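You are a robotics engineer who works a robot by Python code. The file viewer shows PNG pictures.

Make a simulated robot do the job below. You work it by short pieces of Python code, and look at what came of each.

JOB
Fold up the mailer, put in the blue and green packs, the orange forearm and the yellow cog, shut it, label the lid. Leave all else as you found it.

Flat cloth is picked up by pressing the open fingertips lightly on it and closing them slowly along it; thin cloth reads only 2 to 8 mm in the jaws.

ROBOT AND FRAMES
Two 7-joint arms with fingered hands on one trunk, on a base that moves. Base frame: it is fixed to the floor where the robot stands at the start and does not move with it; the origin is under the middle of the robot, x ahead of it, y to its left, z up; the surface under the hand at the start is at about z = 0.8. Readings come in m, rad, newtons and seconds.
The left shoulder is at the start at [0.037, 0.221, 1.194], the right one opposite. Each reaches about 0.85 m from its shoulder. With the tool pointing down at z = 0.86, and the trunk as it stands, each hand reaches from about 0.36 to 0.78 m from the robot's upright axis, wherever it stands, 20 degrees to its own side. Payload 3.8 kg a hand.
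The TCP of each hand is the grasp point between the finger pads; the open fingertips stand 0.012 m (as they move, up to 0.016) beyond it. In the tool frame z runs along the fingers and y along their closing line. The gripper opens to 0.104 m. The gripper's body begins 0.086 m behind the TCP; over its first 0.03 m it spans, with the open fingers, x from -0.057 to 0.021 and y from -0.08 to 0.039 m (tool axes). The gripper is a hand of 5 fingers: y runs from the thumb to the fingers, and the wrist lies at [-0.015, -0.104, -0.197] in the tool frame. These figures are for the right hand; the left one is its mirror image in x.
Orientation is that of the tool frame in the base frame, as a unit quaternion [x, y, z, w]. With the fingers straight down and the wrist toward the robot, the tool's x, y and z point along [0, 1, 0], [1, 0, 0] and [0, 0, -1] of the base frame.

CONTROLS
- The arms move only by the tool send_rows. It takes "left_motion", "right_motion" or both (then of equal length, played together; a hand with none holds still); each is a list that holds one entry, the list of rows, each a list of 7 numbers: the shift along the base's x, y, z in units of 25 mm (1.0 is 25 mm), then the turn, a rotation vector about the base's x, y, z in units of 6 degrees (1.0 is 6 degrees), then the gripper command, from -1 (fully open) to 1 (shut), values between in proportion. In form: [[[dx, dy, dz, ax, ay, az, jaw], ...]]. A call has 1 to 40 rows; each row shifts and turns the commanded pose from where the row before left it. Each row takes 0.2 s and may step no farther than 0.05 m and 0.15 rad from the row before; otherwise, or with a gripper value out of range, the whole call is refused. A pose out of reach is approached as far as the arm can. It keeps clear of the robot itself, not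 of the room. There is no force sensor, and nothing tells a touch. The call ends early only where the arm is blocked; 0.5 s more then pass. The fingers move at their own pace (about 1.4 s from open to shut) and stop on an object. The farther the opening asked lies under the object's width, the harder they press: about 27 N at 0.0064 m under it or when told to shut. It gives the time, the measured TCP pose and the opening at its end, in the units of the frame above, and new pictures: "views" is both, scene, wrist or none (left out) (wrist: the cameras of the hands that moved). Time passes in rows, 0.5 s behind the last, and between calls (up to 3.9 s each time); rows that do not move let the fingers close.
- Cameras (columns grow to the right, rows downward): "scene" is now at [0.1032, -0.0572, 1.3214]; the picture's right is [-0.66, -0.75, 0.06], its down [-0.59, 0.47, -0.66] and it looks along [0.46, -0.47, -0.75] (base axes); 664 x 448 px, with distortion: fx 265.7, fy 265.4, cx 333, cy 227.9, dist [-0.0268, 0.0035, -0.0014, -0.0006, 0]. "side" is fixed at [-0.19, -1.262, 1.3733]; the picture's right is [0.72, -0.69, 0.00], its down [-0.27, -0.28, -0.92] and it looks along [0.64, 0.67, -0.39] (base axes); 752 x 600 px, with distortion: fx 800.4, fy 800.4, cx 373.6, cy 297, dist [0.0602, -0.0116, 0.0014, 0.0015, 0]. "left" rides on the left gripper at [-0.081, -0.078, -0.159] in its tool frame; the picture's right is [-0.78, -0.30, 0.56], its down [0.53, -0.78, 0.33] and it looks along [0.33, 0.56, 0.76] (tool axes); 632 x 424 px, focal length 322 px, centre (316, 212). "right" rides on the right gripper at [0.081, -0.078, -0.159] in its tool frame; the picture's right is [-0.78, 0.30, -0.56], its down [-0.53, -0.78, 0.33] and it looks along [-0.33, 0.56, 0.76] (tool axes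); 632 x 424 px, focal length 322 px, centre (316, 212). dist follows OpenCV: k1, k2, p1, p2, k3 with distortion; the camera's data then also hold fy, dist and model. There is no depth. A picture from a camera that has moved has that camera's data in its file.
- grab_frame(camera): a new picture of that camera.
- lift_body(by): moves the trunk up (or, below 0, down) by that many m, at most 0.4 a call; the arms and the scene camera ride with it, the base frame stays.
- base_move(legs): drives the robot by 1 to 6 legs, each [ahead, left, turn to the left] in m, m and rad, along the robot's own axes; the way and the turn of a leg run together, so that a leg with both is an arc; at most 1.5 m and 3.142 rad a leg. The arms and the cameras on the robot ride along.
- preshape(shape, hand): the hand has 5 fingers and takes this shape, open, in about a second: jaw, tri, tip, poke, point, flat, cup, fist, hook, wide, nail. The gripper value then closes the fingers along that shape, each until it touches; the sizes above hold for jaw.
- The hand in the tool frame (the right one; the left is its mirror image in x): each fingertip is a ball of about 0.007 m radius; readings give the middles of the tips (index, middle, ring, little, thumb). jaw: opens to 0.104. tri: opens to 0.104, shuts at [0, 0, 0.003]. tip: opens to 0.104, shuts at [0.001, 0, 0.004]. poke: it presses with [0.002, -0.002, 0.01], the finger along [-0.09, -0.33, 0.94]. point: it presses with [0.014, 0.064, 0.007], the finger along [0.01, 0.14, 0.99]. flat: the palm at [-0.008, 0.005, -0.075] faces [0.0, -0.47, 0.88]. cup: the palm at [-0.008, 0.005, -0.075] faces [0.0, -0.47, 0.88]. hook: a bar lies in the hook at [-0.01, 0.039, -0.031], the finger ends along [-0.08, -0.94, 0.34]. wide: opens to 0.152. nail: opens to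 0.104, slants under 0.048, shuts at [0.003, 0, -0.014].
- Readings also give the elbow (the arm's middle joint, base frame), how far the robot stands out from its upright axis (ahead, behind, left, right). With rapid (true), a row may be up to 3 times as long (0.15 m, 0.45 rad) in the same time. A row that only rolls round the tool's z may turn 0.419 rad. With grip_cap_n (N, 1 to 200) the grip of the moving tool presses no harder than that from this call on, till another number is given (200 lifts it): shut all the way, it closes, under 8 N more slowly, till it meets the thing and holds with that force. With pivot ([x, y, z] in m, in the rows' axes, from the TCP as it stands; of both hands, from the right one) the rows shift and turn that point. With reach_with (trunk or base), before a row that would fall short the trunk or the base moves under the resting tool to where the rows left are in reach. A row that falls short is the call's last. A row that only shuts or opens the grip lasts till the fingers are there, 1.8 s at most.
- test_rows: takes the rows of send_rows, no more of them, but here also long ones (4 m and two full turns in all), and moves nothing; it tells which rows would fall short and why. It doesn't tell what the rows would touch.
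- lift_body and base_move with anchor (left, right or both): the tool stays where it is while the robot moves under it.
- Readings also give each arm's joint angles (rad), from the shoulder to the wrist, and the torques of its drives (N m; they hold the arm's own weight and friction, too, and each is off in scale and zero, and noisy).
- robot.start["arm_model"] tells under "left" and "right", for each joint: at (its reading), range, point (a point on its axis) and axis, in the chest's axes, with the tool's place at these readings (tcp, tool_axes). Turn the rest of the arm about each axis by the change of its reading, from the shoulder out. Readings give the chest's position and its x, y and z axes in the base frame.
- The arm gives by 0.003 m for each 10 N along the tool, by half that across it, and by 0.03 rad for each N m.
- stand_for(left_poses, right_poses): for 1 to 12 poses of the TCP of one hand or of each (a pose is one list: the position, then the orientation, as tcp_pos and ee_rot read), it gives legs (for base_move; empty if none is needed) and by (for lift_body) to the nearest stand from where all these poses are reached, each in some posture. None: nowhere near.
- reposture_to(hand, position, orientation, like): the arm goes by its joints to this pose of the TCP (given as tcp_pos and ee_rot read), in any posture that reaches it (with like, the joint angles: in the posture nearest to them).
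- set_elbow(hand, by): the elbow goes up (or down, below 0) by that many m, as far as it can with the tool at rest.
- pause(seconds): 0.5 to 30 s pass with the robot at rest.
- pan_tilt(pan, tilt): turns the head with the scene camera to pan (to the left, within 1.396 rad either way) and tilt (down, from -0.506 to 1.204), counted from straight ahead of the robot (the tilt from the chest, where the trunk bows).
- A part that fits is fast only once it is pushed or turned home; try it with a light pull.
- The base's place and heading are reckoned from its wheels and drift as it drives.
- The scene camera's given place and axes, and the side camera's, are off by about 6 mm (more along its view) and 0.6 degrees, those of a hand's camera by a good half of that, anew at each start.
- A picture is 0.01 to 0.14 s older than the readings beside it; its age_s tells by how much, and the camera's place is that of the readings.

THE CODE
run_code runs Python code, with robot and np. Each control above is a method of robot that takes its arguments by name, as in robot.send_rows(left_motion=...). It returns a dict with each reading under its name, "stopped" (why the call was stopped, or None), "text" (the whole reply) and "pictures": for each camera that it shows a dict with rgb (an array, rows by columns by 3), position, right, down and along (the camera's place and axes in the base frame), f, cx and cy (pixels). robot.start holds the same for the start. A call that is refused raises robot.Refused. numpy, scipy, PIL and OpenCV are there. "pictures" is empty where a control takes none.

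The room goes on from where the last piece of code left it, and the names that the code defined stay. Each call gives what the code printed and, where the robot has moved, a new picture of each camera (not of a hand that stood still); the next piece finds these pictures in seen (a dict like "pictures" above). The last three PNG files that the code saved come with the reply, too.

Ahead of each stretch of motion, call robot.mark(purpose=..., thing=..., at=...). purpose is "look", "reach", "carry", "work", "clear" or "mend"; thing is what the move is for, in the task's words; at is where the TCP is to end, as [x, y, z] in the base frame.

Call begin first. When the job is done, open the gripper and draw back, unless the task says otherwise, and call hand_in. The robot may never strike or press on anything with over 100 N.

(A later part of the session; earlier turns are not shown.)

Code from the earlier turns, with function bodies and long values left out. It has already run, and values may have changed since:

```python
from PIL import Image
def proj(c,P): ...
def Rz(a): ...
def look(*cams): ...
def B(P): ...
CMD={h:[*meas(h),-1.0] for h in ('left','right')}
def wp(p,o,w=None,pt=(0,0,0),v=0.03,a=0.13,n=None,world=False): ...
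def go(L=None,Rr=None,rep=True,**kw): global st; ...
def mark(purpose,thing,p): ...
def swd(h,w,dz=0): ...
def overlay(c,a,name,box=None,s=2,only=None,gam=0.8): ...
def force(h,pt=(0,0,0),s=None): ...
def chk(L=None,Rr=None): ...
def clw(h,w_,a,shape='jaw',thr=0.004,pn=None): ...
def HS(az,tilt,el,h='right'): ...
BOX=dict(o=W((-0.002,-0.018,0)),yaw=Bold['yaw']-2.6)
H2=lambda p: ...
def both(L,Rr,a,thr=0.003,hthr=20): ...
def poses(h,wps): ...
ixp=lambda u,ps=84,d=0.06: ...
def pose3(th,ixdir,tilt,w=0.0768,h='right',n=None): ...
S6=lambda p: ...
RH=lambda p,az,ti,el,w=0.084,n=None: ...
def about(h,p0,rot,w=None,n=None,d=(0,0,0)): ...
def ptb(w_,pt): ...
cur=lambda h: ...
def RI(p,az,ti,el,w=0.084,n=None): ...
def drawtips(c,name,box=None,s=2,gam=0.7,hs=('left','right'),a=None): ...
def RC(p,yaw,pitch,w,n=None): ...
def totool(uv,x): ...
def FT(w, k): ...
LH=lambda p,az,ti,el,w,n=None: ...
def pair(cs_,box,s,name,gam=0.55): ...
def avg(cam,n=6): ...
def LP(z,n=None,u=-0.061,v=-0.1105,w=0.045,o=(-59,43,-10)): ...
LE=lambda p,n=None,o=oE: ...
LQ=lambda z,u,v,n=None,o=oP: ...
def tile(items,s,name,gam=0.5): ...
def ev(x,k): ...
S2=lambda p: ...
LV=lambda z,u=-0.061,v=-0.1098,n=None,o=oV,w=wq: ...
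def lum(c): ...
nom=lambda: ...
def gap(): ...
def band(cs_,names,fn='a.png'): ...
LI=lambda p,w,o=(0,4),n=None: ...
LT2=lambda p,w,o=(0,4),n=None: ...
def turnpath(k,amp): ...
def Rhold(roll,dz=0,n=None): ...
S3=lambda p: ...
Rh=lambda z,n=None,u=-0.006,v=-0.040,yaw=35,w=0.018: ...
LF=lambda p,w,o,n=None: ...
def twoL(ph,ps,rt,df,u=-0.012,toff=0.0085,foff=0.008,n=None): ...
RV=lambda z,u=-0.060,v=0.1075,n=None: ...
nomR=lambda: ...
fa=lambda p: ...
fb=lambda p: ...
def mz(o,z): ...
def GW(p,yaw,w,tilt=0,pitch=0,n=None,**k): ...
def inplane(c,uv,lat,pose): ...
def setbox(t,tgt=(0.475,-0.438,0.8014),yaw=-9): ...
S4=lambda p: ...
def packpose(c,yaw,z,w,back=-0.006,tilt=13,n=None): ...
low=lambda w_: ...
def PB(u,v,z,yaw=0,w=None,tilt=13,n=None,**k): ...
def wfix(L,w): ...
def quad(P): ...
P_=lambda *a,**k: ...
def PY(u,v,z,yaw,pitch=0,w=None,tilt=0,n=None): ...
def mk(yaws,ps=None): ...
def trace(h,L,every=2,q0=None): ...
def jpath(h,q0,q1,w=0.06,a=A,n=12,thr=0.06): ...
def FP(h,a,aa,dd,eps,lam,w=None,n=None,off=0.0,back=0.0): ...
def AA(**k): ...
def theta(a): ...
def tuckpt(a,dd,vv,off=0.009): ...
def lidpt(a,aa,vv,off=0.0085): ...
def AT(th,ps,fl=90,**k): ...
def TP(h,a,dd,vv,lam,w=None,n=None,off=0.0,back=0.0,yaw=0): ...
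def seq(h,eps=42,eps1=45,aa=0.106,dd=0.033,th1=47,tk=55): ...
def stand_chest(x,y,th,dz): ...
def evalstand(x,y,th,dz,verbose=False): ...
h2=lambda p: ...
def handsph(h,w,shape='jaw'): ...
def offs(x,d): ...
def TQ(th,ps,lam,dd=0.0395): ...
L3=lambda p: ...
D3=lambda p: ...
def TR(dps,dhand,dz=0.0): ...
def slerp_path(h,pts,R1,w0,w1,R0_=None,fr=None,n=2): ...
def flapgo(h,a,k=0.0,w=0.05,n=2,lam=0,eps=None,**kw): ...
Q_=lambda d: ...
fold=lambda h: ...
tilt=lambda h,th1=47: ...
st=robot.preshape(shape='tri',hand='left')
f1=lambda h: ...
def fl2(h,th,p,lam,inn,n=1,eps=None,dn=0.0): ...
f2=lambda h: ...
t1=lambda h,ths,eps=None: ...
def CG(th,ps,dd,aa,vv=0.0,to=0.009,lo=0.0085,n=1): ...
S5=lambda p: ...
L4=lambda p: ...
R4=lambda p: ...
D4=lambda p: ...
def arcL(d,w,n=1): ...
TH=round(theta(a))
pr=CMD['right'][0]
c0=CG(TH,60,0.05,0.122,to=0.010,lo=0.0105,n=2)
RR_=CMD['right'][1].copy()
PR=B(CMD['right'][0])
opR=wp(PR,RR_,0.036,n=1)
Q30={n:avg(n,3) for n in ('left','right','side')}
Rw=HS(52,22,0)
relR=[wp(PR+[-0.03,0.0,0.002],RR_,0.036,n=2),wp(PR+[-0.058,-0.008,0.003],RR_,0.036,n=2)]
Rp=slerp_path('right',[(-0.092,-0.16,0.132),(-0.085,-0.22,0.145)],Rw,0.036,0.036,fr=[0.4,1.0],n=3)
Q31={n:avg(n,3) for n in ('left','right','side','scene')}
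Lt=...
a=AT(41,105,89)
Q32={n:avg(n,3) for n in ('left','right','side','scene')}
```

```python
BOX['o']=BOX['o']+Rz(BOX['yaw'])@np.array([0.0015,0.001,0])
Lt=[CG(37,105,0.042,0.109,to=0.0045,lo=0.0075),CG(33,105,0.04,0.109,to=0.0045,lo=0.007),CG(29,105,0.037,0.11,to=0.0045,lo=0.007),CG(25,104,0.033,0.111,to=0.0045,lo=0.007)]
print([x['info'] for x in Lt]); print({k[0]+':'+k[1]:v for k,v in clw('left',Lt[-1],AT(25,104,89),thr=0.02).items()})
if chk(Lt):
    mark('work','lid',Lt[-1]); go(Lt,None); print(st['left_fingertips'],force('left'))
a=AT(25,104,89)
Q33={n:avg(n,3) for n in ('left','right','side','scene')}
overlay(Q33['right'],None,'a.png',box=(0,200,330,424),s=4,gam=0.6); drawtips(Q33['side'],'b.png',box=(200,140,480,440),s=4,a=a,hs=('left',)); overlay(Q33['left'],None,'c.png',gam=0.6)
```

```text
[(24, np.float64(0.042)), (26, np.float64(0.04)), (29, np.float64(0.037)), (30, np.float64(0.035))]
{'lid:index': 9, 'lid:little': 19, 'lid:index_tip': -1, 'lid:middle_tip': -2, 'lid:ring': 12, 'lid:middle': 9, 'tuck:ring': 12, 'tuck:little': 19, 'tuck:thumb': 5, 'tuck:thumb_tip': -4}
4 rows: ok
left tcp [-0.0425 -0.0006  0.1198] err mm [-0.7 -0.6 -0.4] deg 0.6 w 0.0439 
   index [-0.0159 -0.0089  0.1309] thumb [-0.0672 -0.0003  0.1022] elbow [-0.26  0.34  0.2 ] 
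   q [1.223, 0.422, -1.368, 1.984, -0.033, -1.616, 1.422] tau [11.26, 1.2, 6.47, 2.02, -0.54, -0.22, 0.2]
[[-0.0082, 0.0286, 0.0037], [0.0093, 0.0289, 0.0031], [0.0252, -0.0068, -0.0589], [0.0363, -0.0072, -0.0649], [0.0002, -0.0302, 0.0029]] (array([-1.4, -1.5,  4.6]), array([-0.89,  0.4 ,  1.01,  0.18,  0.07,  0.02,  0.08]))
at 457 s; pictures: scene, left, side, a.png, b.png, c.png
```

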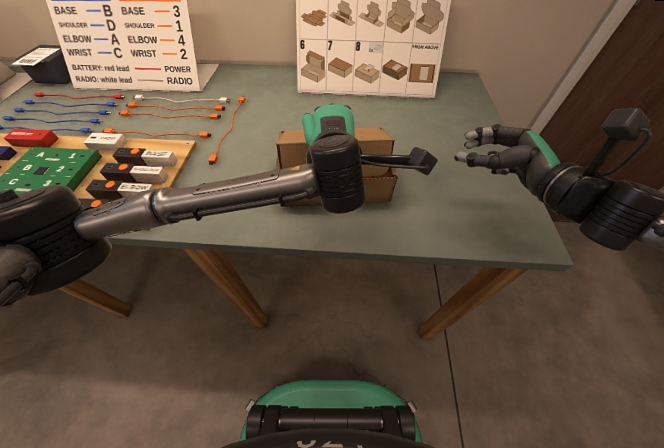

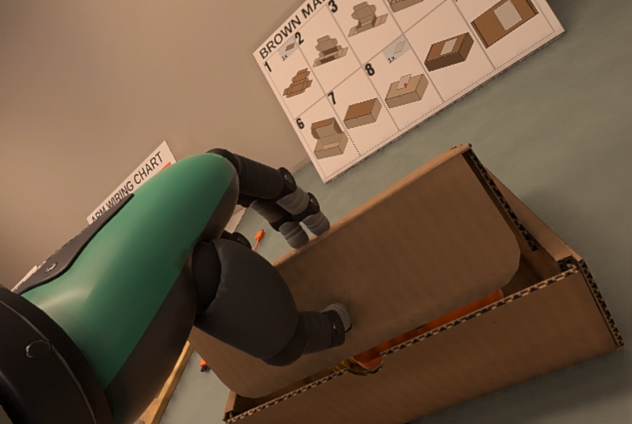

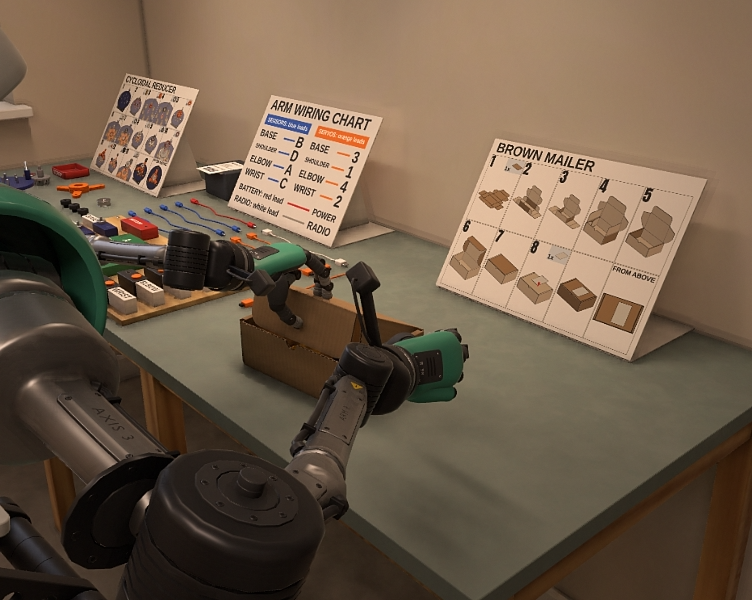

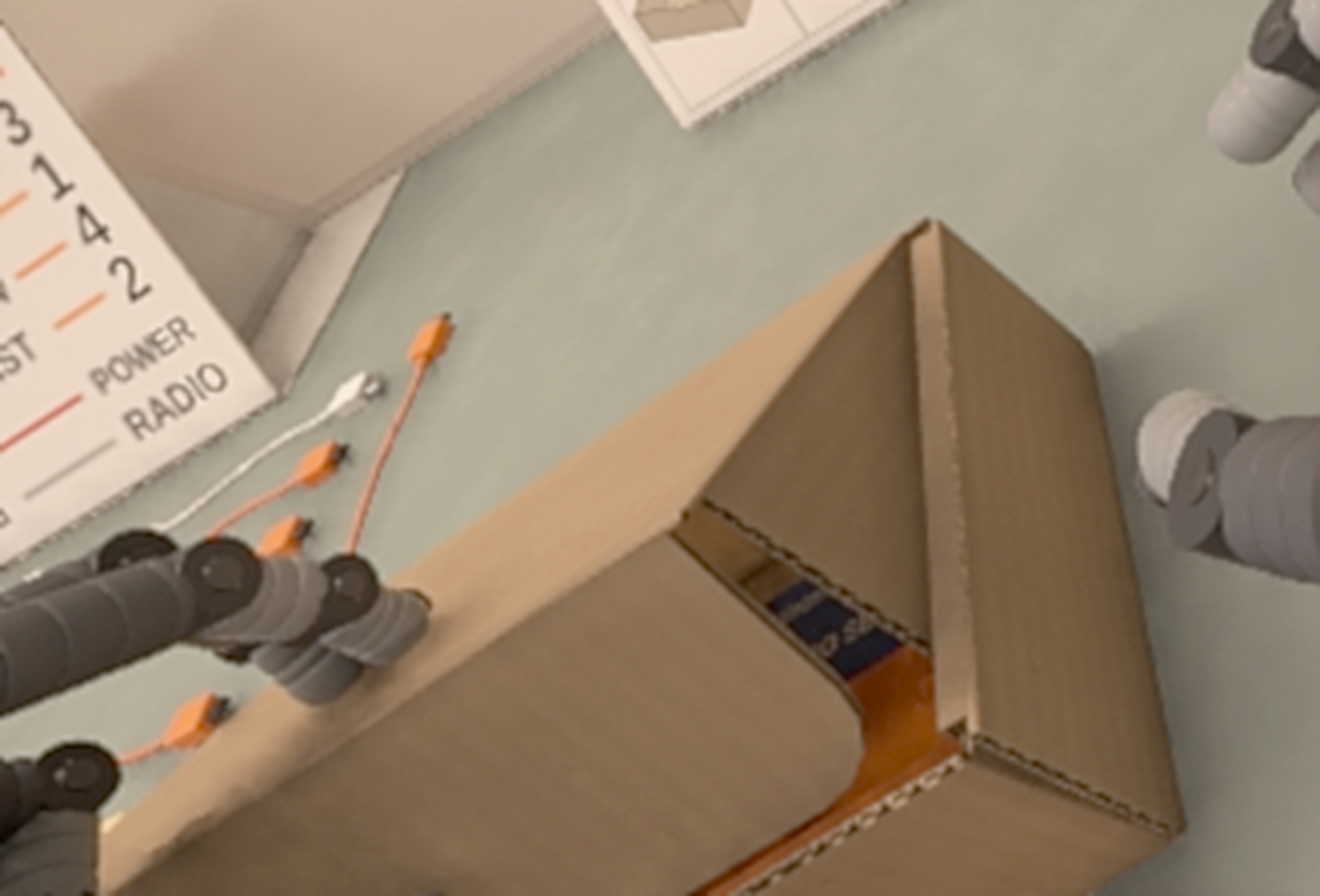

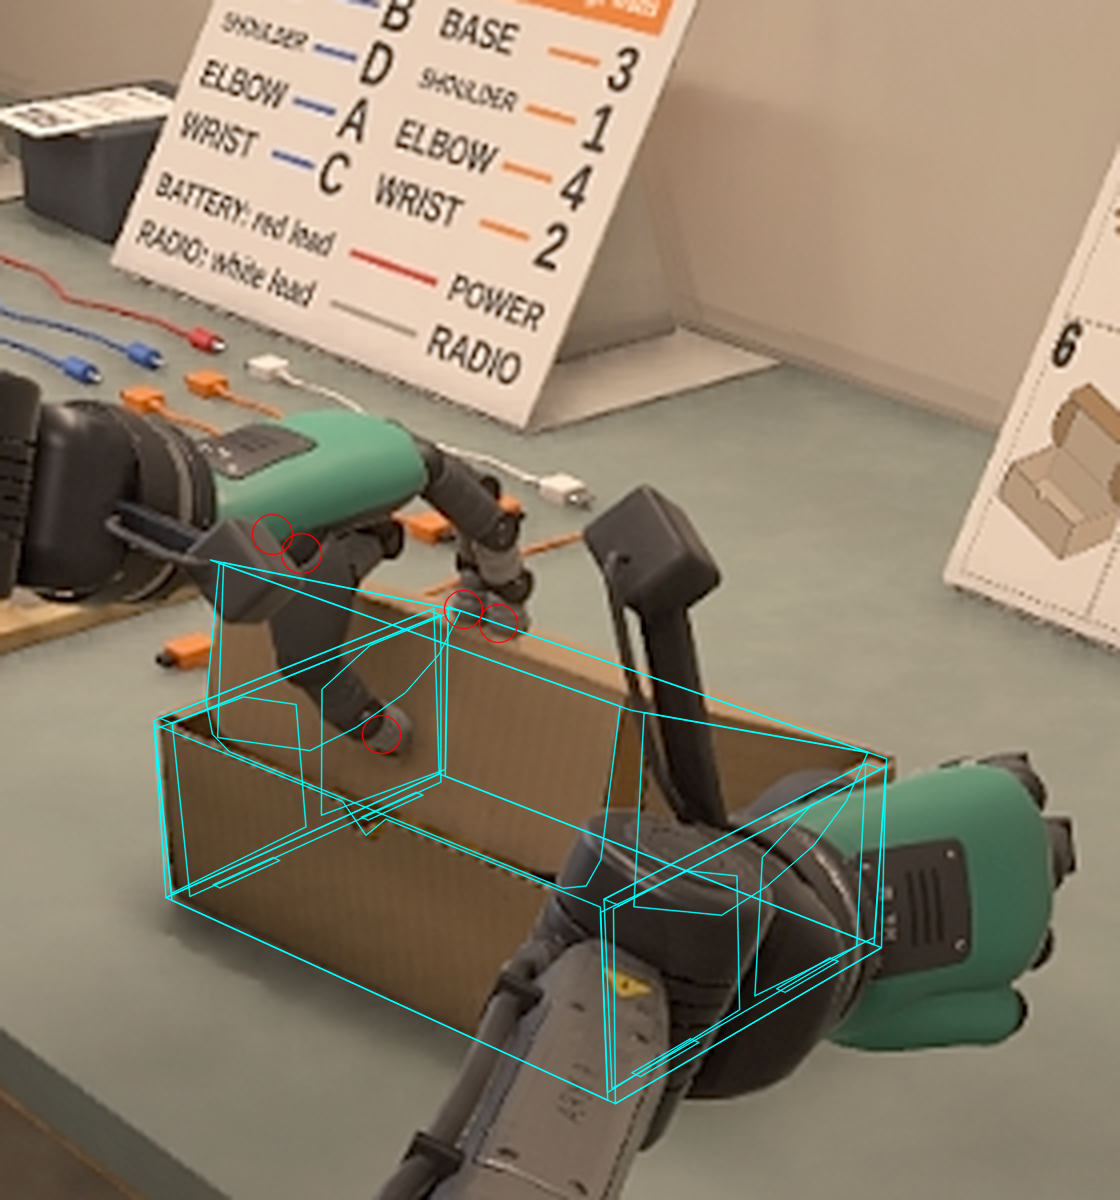

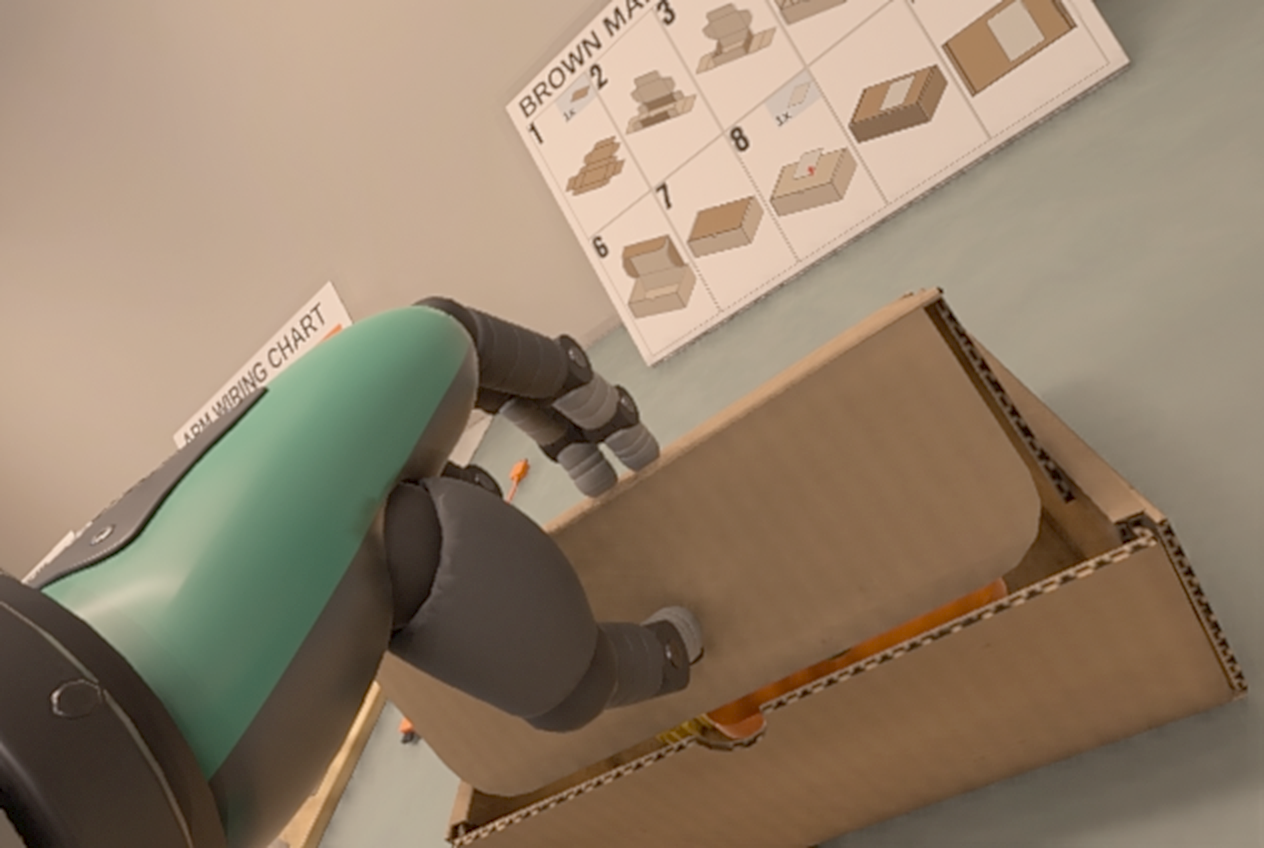

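```python
BOX['o']=BOX['o']+Rz(BOX['yaw'])@np.array([0.0015,0,0])
def FG(th,aa,pit,w,lo=0.0065,n=1,vv=0.0):
    return wp(lidpt(AT(th,90,89),aa,vv,lo),(0,pit),w,pt=(0,w/2+0.007,0.0037),n=n)
Lt=[CG(22,103,0.029,0.112,to=0.005,lo=0.0065),FG(19,0.113,26,0.041),FG(16,0.114,21,0.047),FG(13,0.115,16,0.052),FG(9,0.117,12,0.054),FG(5,0.118,9,0.054),FG(2,0.119,8,0.054),FG(0,0.119,8,0.054,lo=0.006)]
for x,th,ps in zip(Lt,(22,19,16,13,9,5,2,0),(103,97,97,96,93,89,86,85)): print(th,{k[0]+':'+k[1]:v for k,v in clw('left',x,AT(th,ps,89),thr=0.008).items()})
if chk(Lt):
    go(Lt,None); print(st['left_fingertips'],force('left'))
a=AT(0,85,89)
Q34={n:avg(n,3) for n in ('left','right','side','scene')}
overlay(Q34['right'],None,'a.png',box=(0,200,330,424),s=4,gam=0.6); drawtips(Q34['side'],'b.png',box=(200,140,480,440),s=4,a=a,hs=('left',)); overlay(Q34['left'],None,'c.png',gam=0.6)
```

```text
22 {'lid:middle_tip': -2, 'lid:index_tip': -1, 'tuck:thumb': 6, 'tuck:thumb_tip': -4}
19 {'lid:middle_tip': -2, 'lid:index_tip': -1, 'tuck:thumb_tip': 4}
16 {'lid:middle_tip': -2, 'lid:index_tip': -1}
13 {'lid:middle': 8, 'lid:middle_tip': -2, 'lid:index_tip': -1}
9 {'lid:middle': 8, 'lid:middle_tip': -2, 'lid:index_tip': -1}
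5 {'lid:middle': 7, 'lid:middle_tip': -2, 'lid:index_tip': -1}
2 {'lid:middle': 7, 'lid:index': 8, 'lid:index_tip': -1, 'lid:middle_tip': -2}
0 {'lid:middle': 6, 'lid:index': 7, 'lid:index_tip': -2, 'lid:middle_tip': -3}
8 rows: ok
left tcp [-0.0729  0.0004  0.0805] err mm [ 1.4  0.4 -0.3] deg 0.3 w 0.0539 
   index [-0.038  -0.0093  0.082 ] thumb [-0.1061  0.0004  0.0737] elbow [-0.26  0.33  0.19] 
   q [1.182, 0.384, -1.234, 1.915, 0.328, -1.676, 1.314] tau [11.67, -0.23, 6.27, 3.26, -0.33, 0.18, 0.2]
[[-0.0095, 0.0348, 0.0035], [0.0084, 0.0341, 0.0027], [0.0243, -0.0066, -0.0581], [0.0361, -0.0073, -0.0642], [-0.0001, -0.0338, 0.002]] (array([ 0.8, -0.1,  3.3]), array([-0.9 ,  0.5 ,  0.91,  0.15,  0.06,  0.03,  0.05]))
at 459 s; pictures: scene, left, side, a.png, b.png, c.png
```

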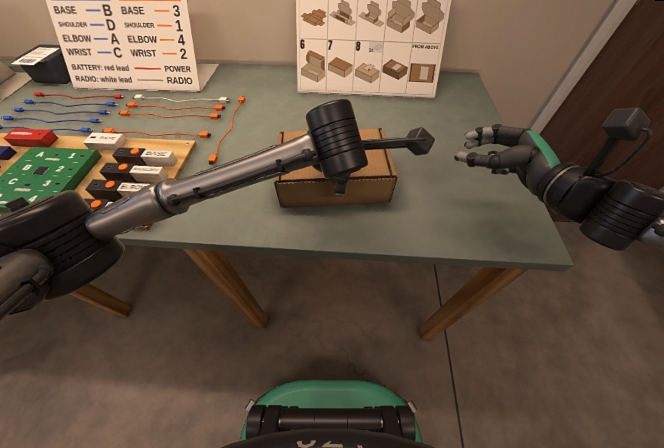

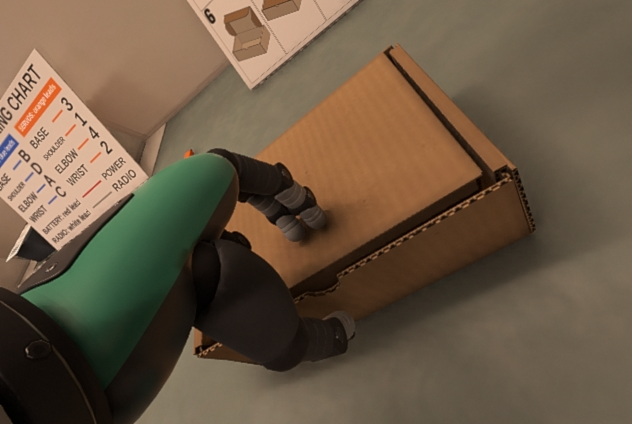

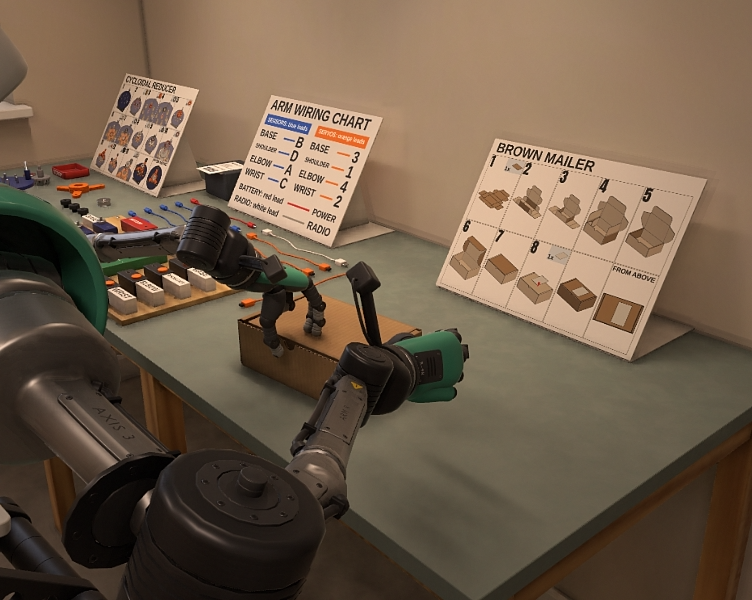

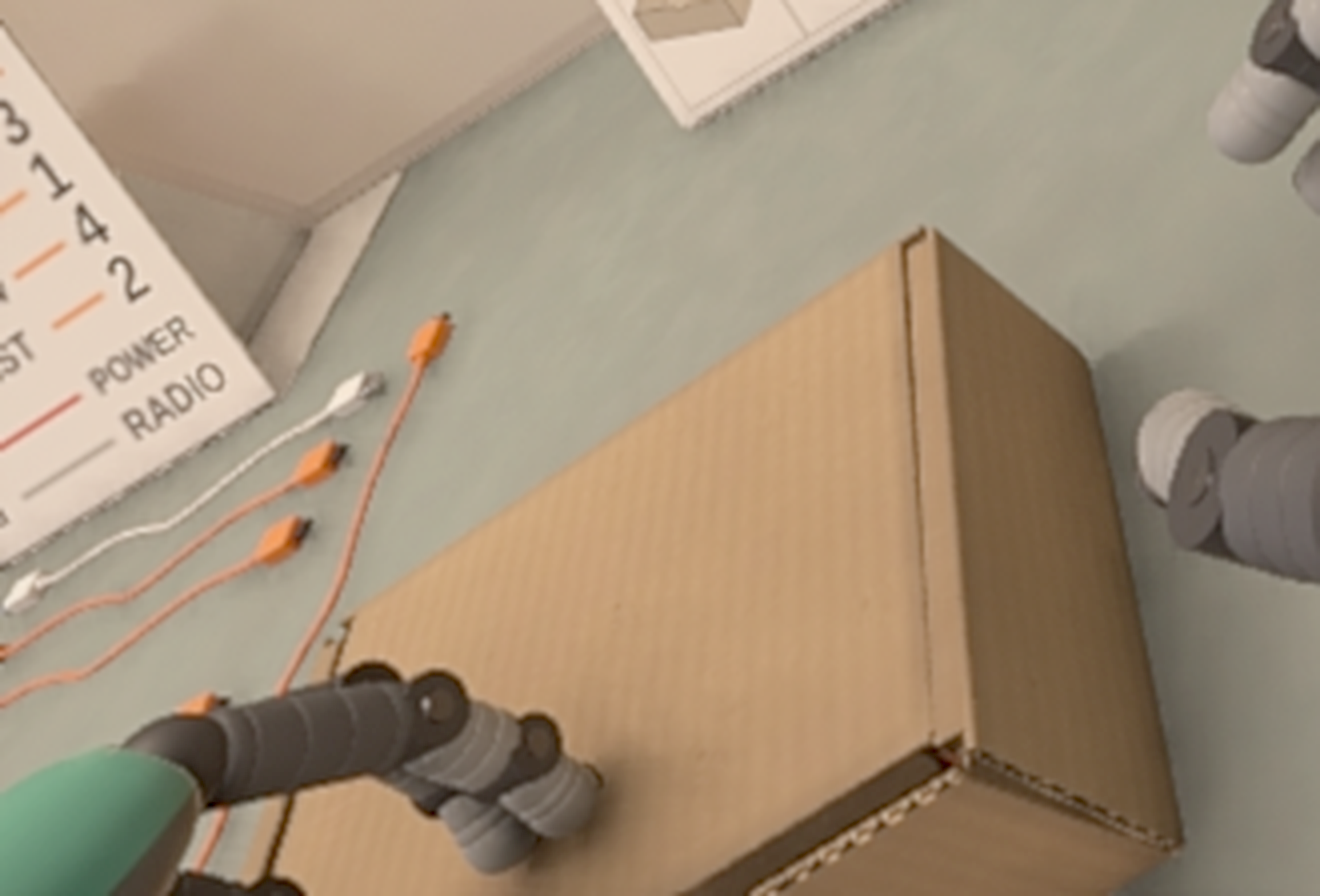

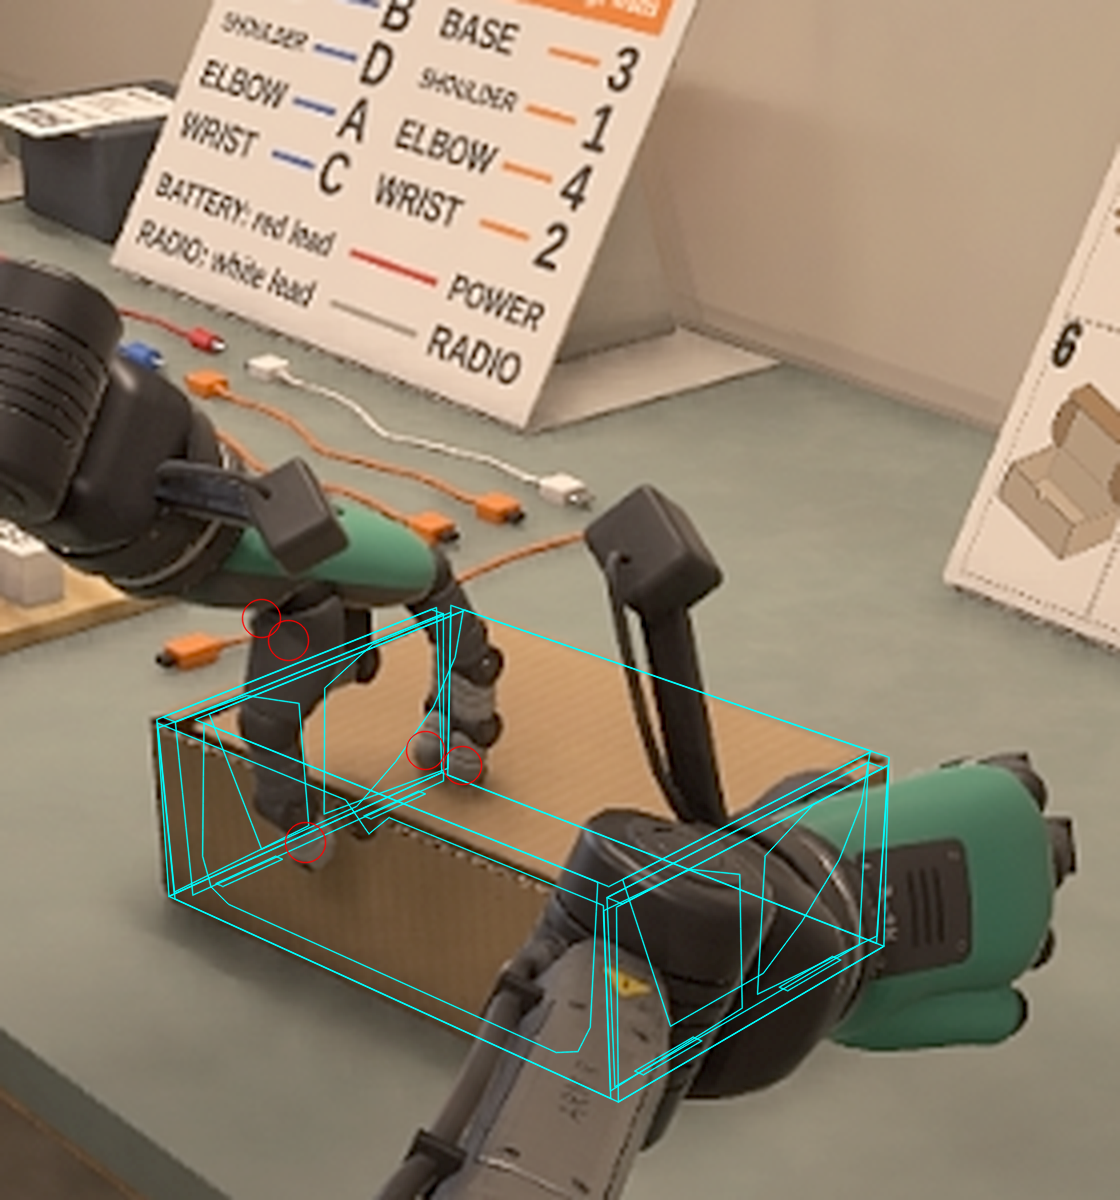

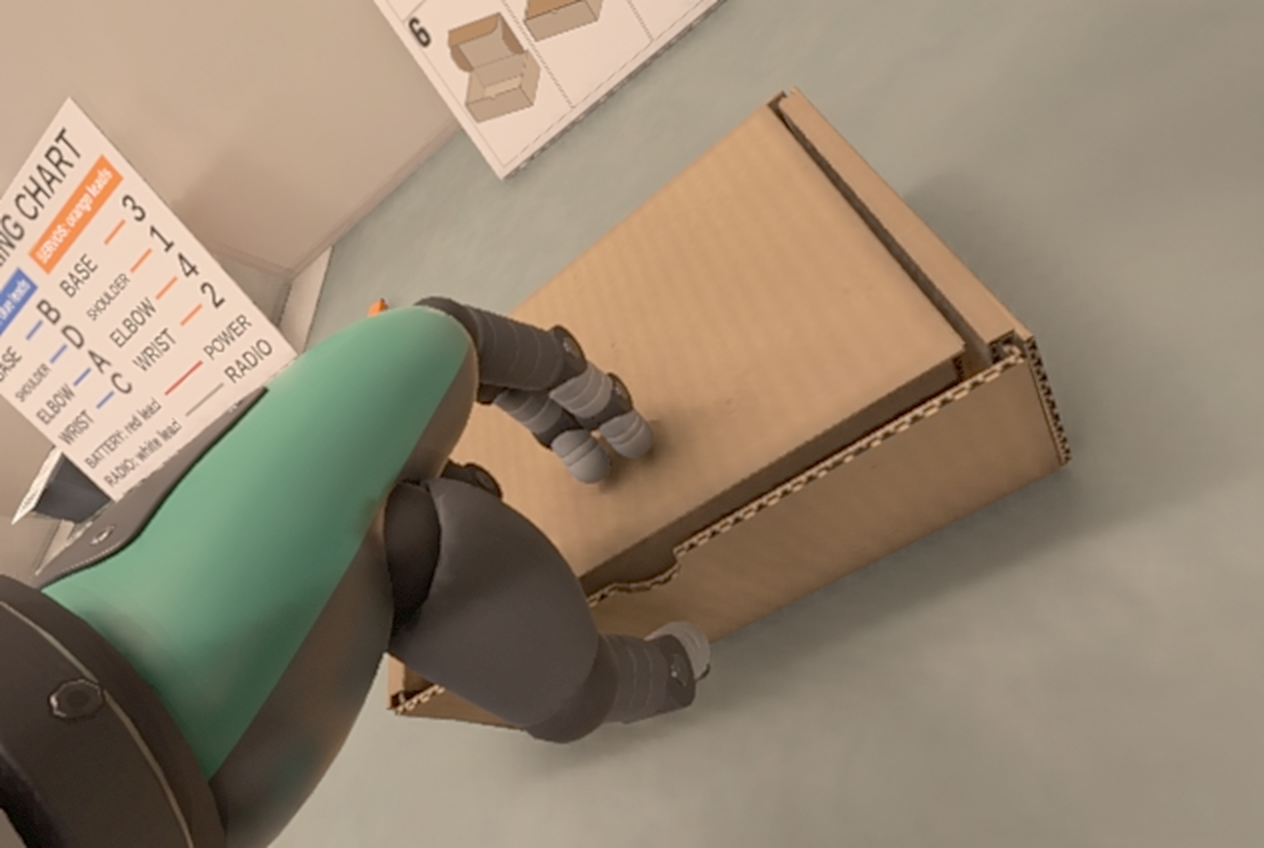

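```python
Q35=look('scene','side','left','right')
for k,c in Q35.items(): Image.fromarray(c['rgb']).save(f'/tmp/q35_{k}.png')
Image.fromarray(Q35['scene']['rgb']).resize((1328,896),Image.LANCZOS).save('/tmp/a.png')
Image.fromarray(Q35['side']['rgb']).resize((1504,1200),Image.LANCZOS).save('/tmp/b.png')
Image.fromarray(Q35['right']['rgb']).resize((1264,848),Image.LANCZOS).save('/tmp/c.png')
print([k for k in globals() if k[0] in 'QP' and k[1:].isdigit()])
```

```text
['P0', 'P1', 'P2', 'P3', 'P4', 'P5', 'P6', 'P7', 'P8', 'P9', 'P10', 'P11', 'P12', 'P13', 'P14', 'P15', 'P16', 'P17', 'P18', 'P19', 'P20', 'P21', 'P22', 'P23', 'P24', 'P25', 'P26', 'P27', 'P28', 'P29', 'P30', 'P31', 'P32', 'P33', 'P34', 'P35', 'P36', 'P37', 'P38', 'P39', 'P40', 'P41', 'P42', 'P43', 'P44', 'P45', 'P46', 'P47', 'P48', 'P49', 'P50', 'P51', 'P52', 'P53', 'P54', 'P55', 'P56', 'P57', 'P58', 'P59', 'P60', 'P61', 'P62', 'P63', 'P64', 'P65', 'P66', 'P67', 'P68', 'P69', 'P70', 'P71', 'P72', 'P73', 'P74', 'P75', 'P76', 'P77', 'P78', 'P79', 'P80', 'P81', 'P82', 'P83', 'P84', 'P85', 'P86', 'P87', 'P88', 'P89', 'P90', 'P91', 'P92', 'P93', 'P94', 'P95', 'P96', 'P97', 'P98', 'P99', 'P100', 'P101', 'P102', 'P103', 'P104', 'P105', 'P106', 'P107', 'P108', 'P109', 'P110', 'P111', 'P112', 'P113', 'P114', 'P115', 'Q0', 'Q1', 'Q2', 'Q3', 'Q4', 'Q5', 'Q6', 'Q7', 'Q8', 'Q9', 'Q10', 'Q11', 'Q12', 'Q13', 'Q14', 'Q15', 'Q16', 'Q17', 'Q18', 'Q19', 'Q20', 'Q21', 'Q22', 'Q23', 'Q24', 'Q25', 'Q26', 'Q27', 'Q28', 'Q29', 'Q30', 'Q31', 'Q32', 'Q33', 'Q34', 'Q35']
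at 459 s; pictures: a.png, b.png, c.png
```

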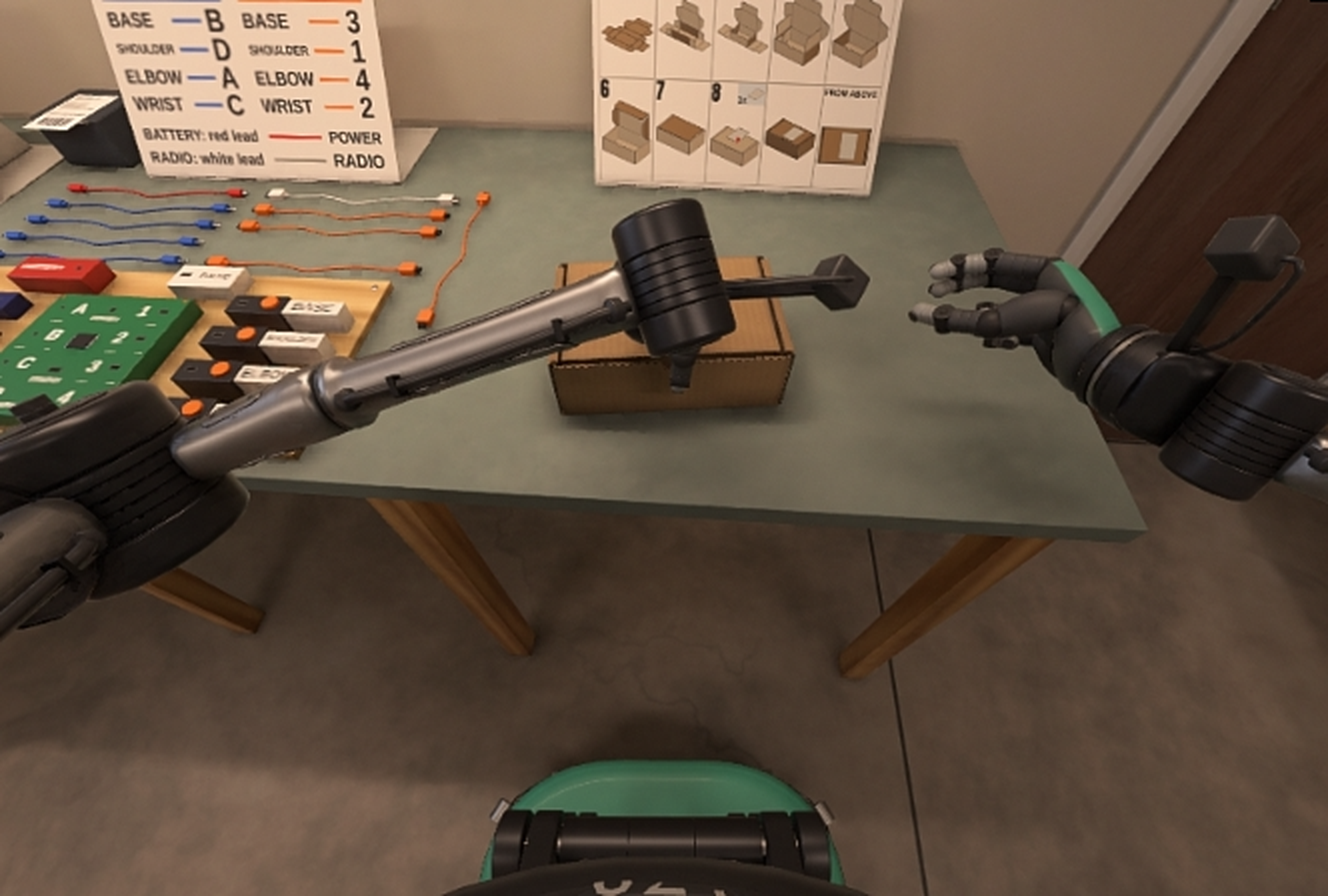

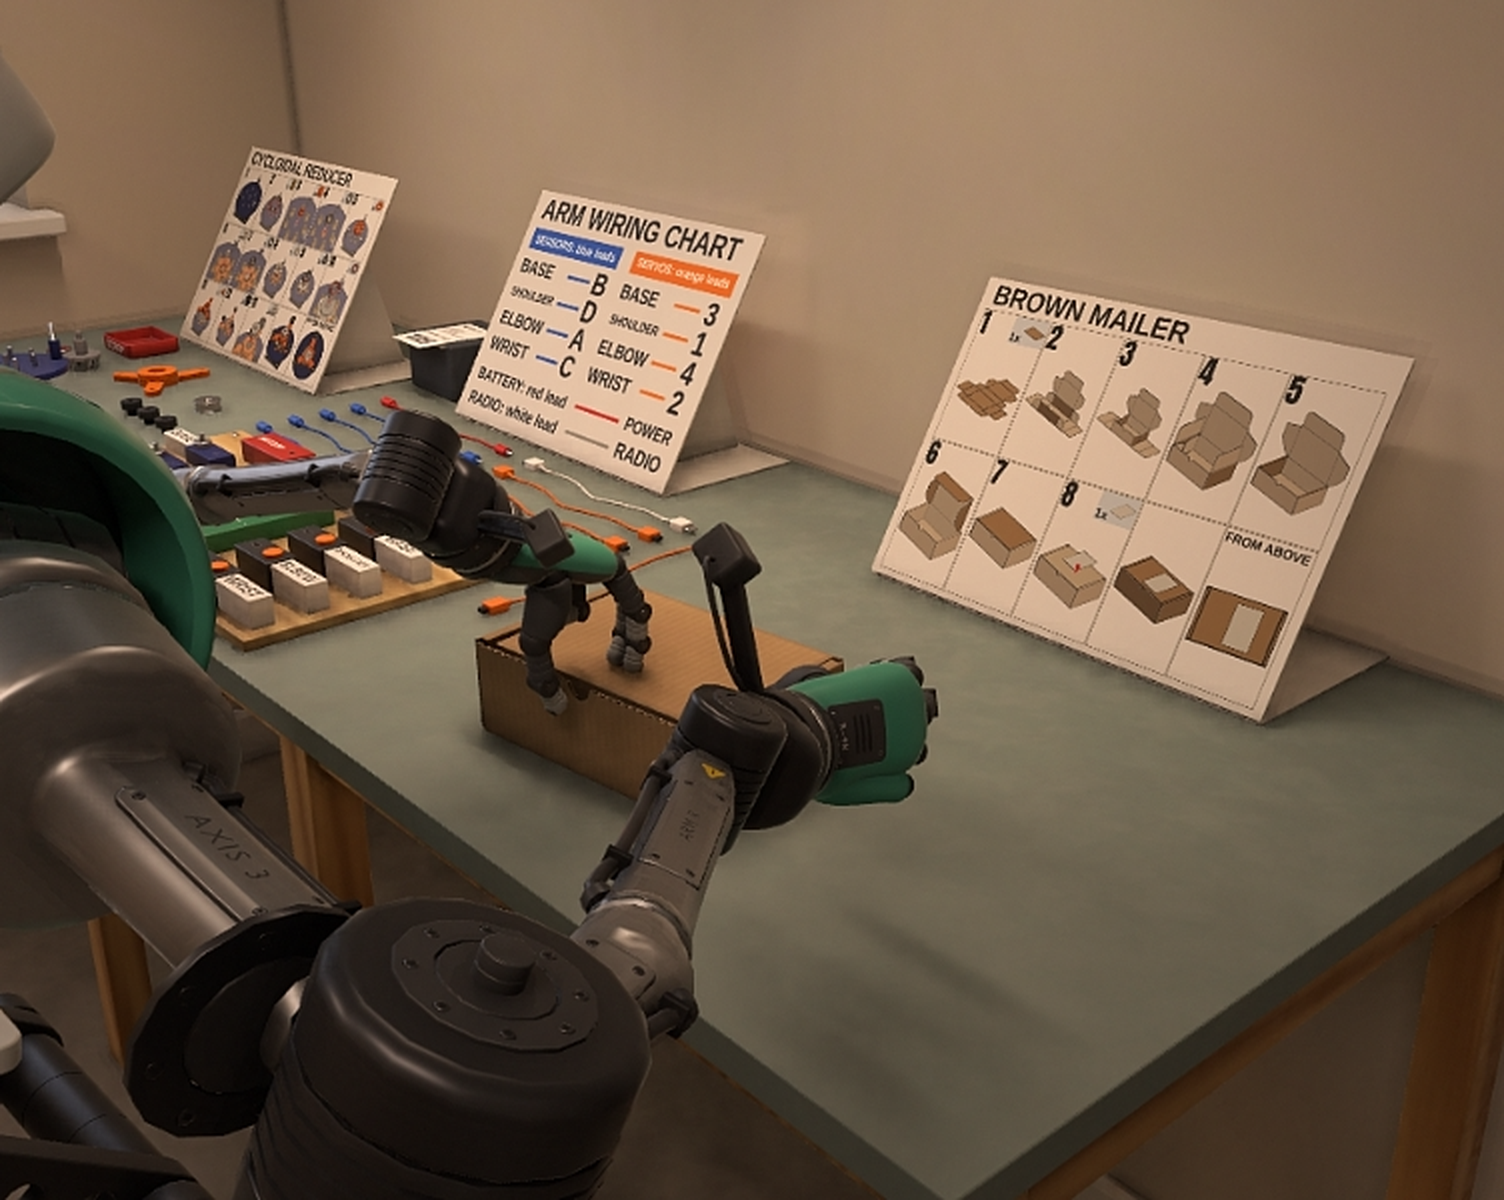

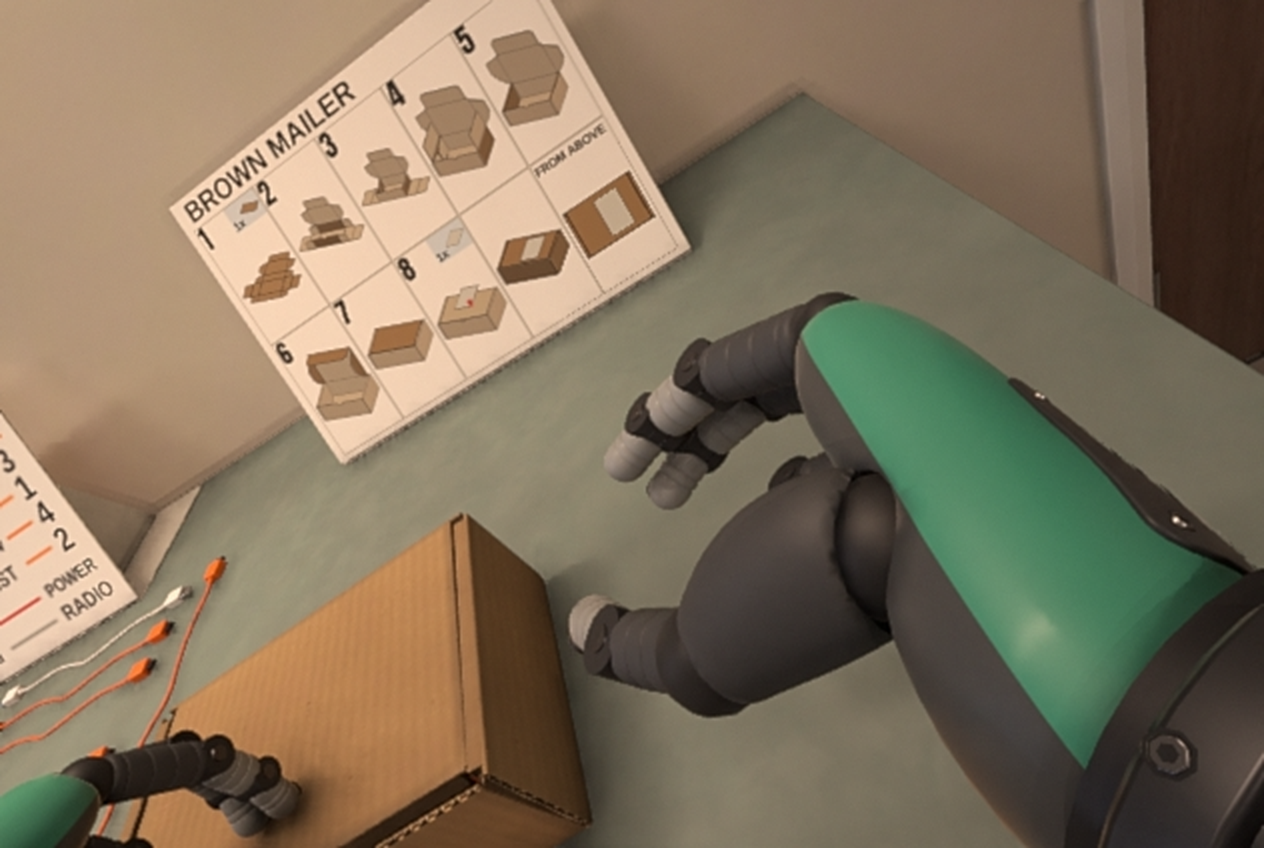

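```python
print(force('left'))
w1=FG(-1.5,0.119,8,0.054,lo=0.006,n=2)
print(B(w1['P']-w1['R']@w1['pt']), B(CMD['left'][0]))
mark('work','lid of the mailer',w1)
go([w1,1],views='none')
print(force('left'))
Q36=look('scene','side','left','right')
pair([Q35['right'],Q36['right']],(60,230,320,424),3,'/tmp/a.png',0.7)
pair([Q35['side'],Q36['side']],(220,270,440,420),3.4,'/tmp/b.png',0.6)
```

```text
(array([ 0.8, -0.1,  3.3]), array([-0.9 ,  0.5 ,  0.91,  0.15,  0.06,  0.03,  0.05]))
[-0.0745 -0.      0.0777] [-0.0743 -0.      0.0808]
left tcp [-0.0724  0.0008  0.0791] err mm [2.1 0.8 1.4] deg 0.6 w 0.0528 
   index [-0.0389 -0.0089  0.0796] thumb [-0.1055  0.0007  0.0721] elbow [-0.27  0.33  0.19] 
   q [1.178, 0.382, -1.237, 1.915, 0.318, -1.674, 1.319] tau [9.94, -1.2, 4.55, 2.96, 0.24, 0.31, 0.18]
(array([1.3, 1.5, 7. ]), array([-0.82,  0.03,  0.63,  0.06, -0.  ,  0.  ,  0.02]))
at 460 s; pictures: scene, side, a.png, b.png
```

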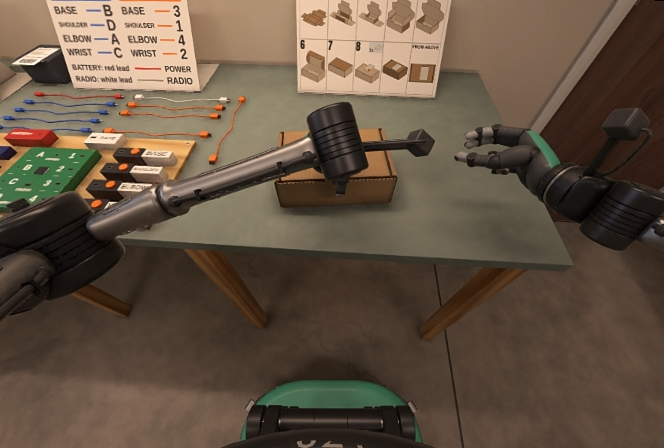

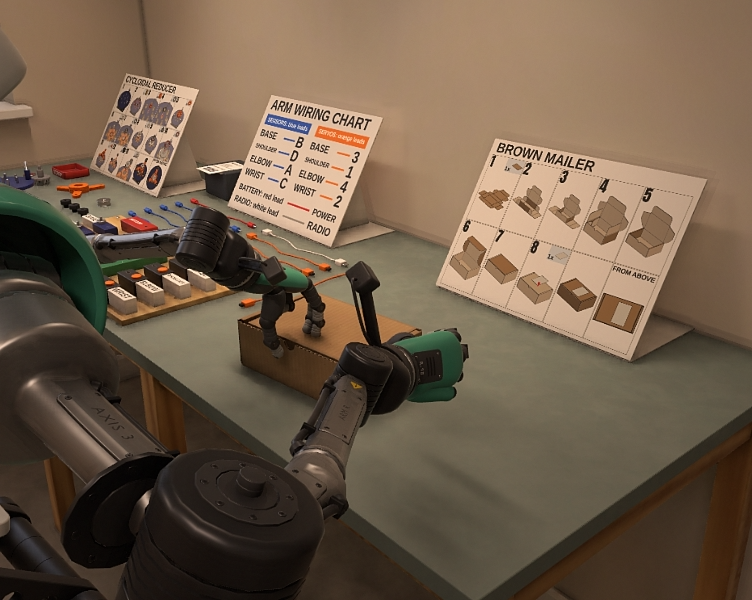

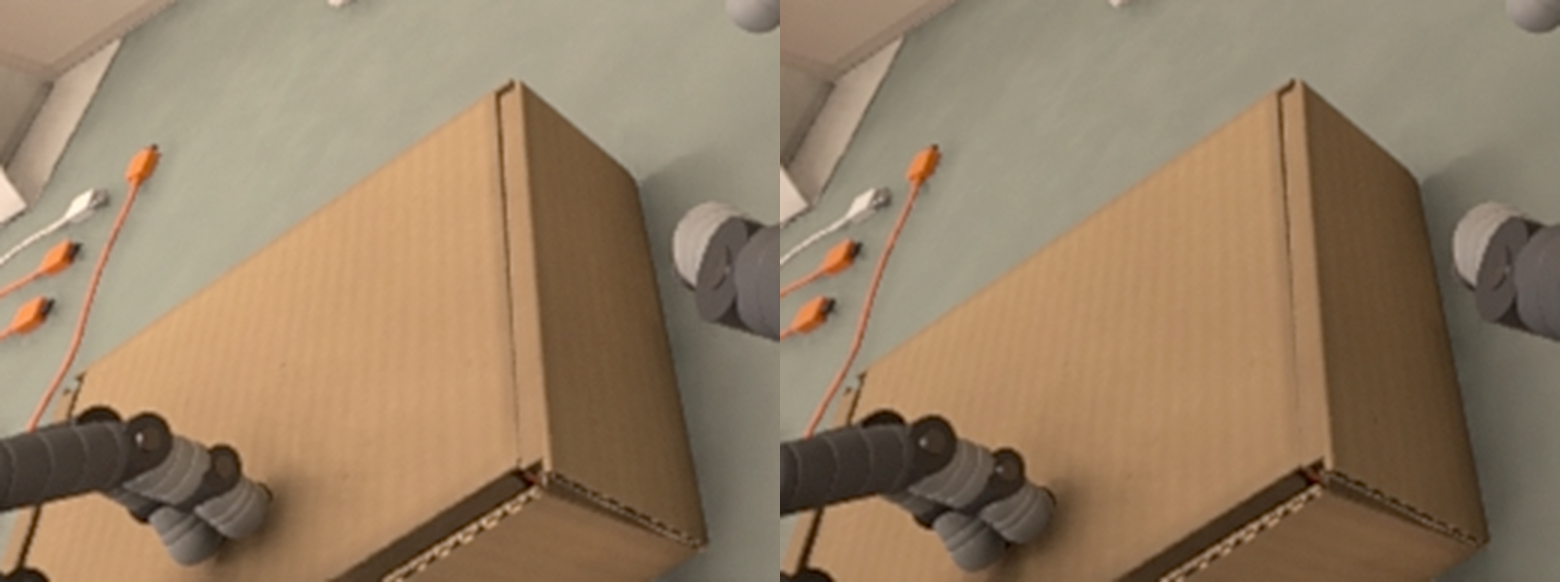

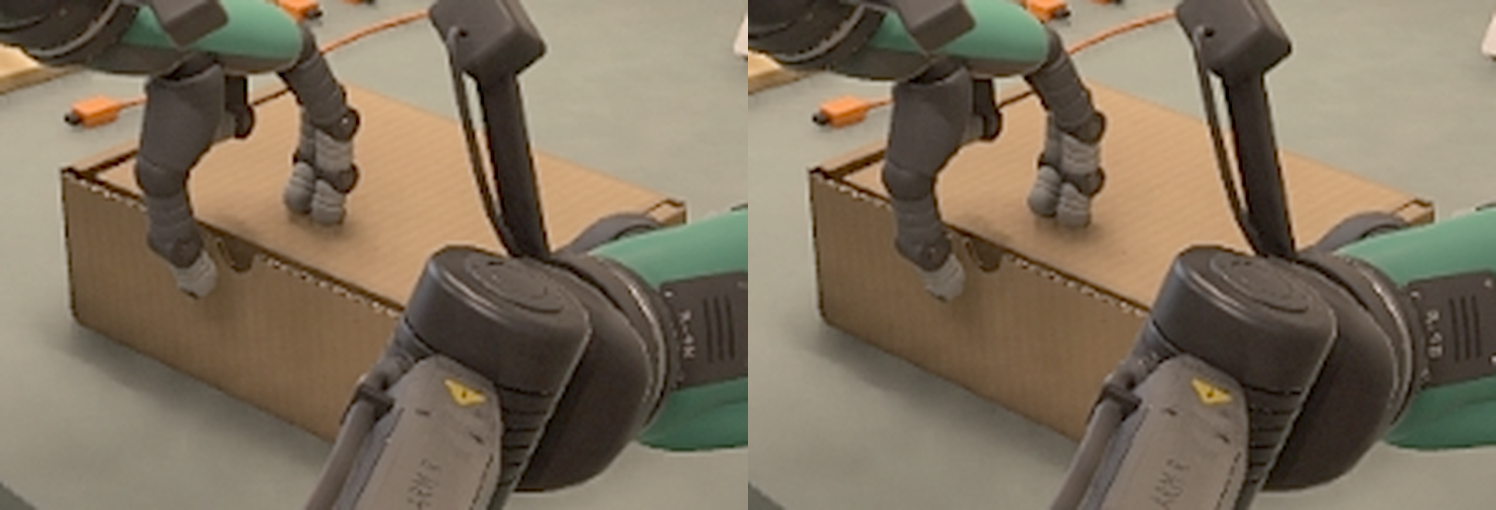

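```python
cs=avg('scene',8); cd=avg('side',8)
Q36a={'scene':cs,'side':cd}
tile([(cs,(0,25,100,100))],12,'/tmp/a.png',0.6)
tile([(cd,(175,135,275,215))],12,'/tmp/b.png',0.6)
# which earlier pictures show the label?
Lp=np.array([0.91,0.5,0.872])
for k in [k for k in globals() if k[0] in 'QP' and k[1:].isdigit()]:
    d=globals()[k]
    if not isinstance(d,dict): continue
    for n,c in d.items():
        if n=='side' or not isinstance(c,dict) or 'rgb' not in c: continue
        uv=proj(c,Lp[None])[0]; h,w=c['rgb'].shape[:2]
        if 0<uv[0]<w and 0<uv[1]<h:
            dist=np.linalg.norm(np.array(c['position'])-Lp)
            if dist<1.12: print(k,n,uv.round(),round(dist,2),np.round(c['position'],2))
```

```text
P0 left [ 67. 192.] 0.85 [ 0.35 -0.1   1.08]
at 460 s; pictures: a.png, b.png
```

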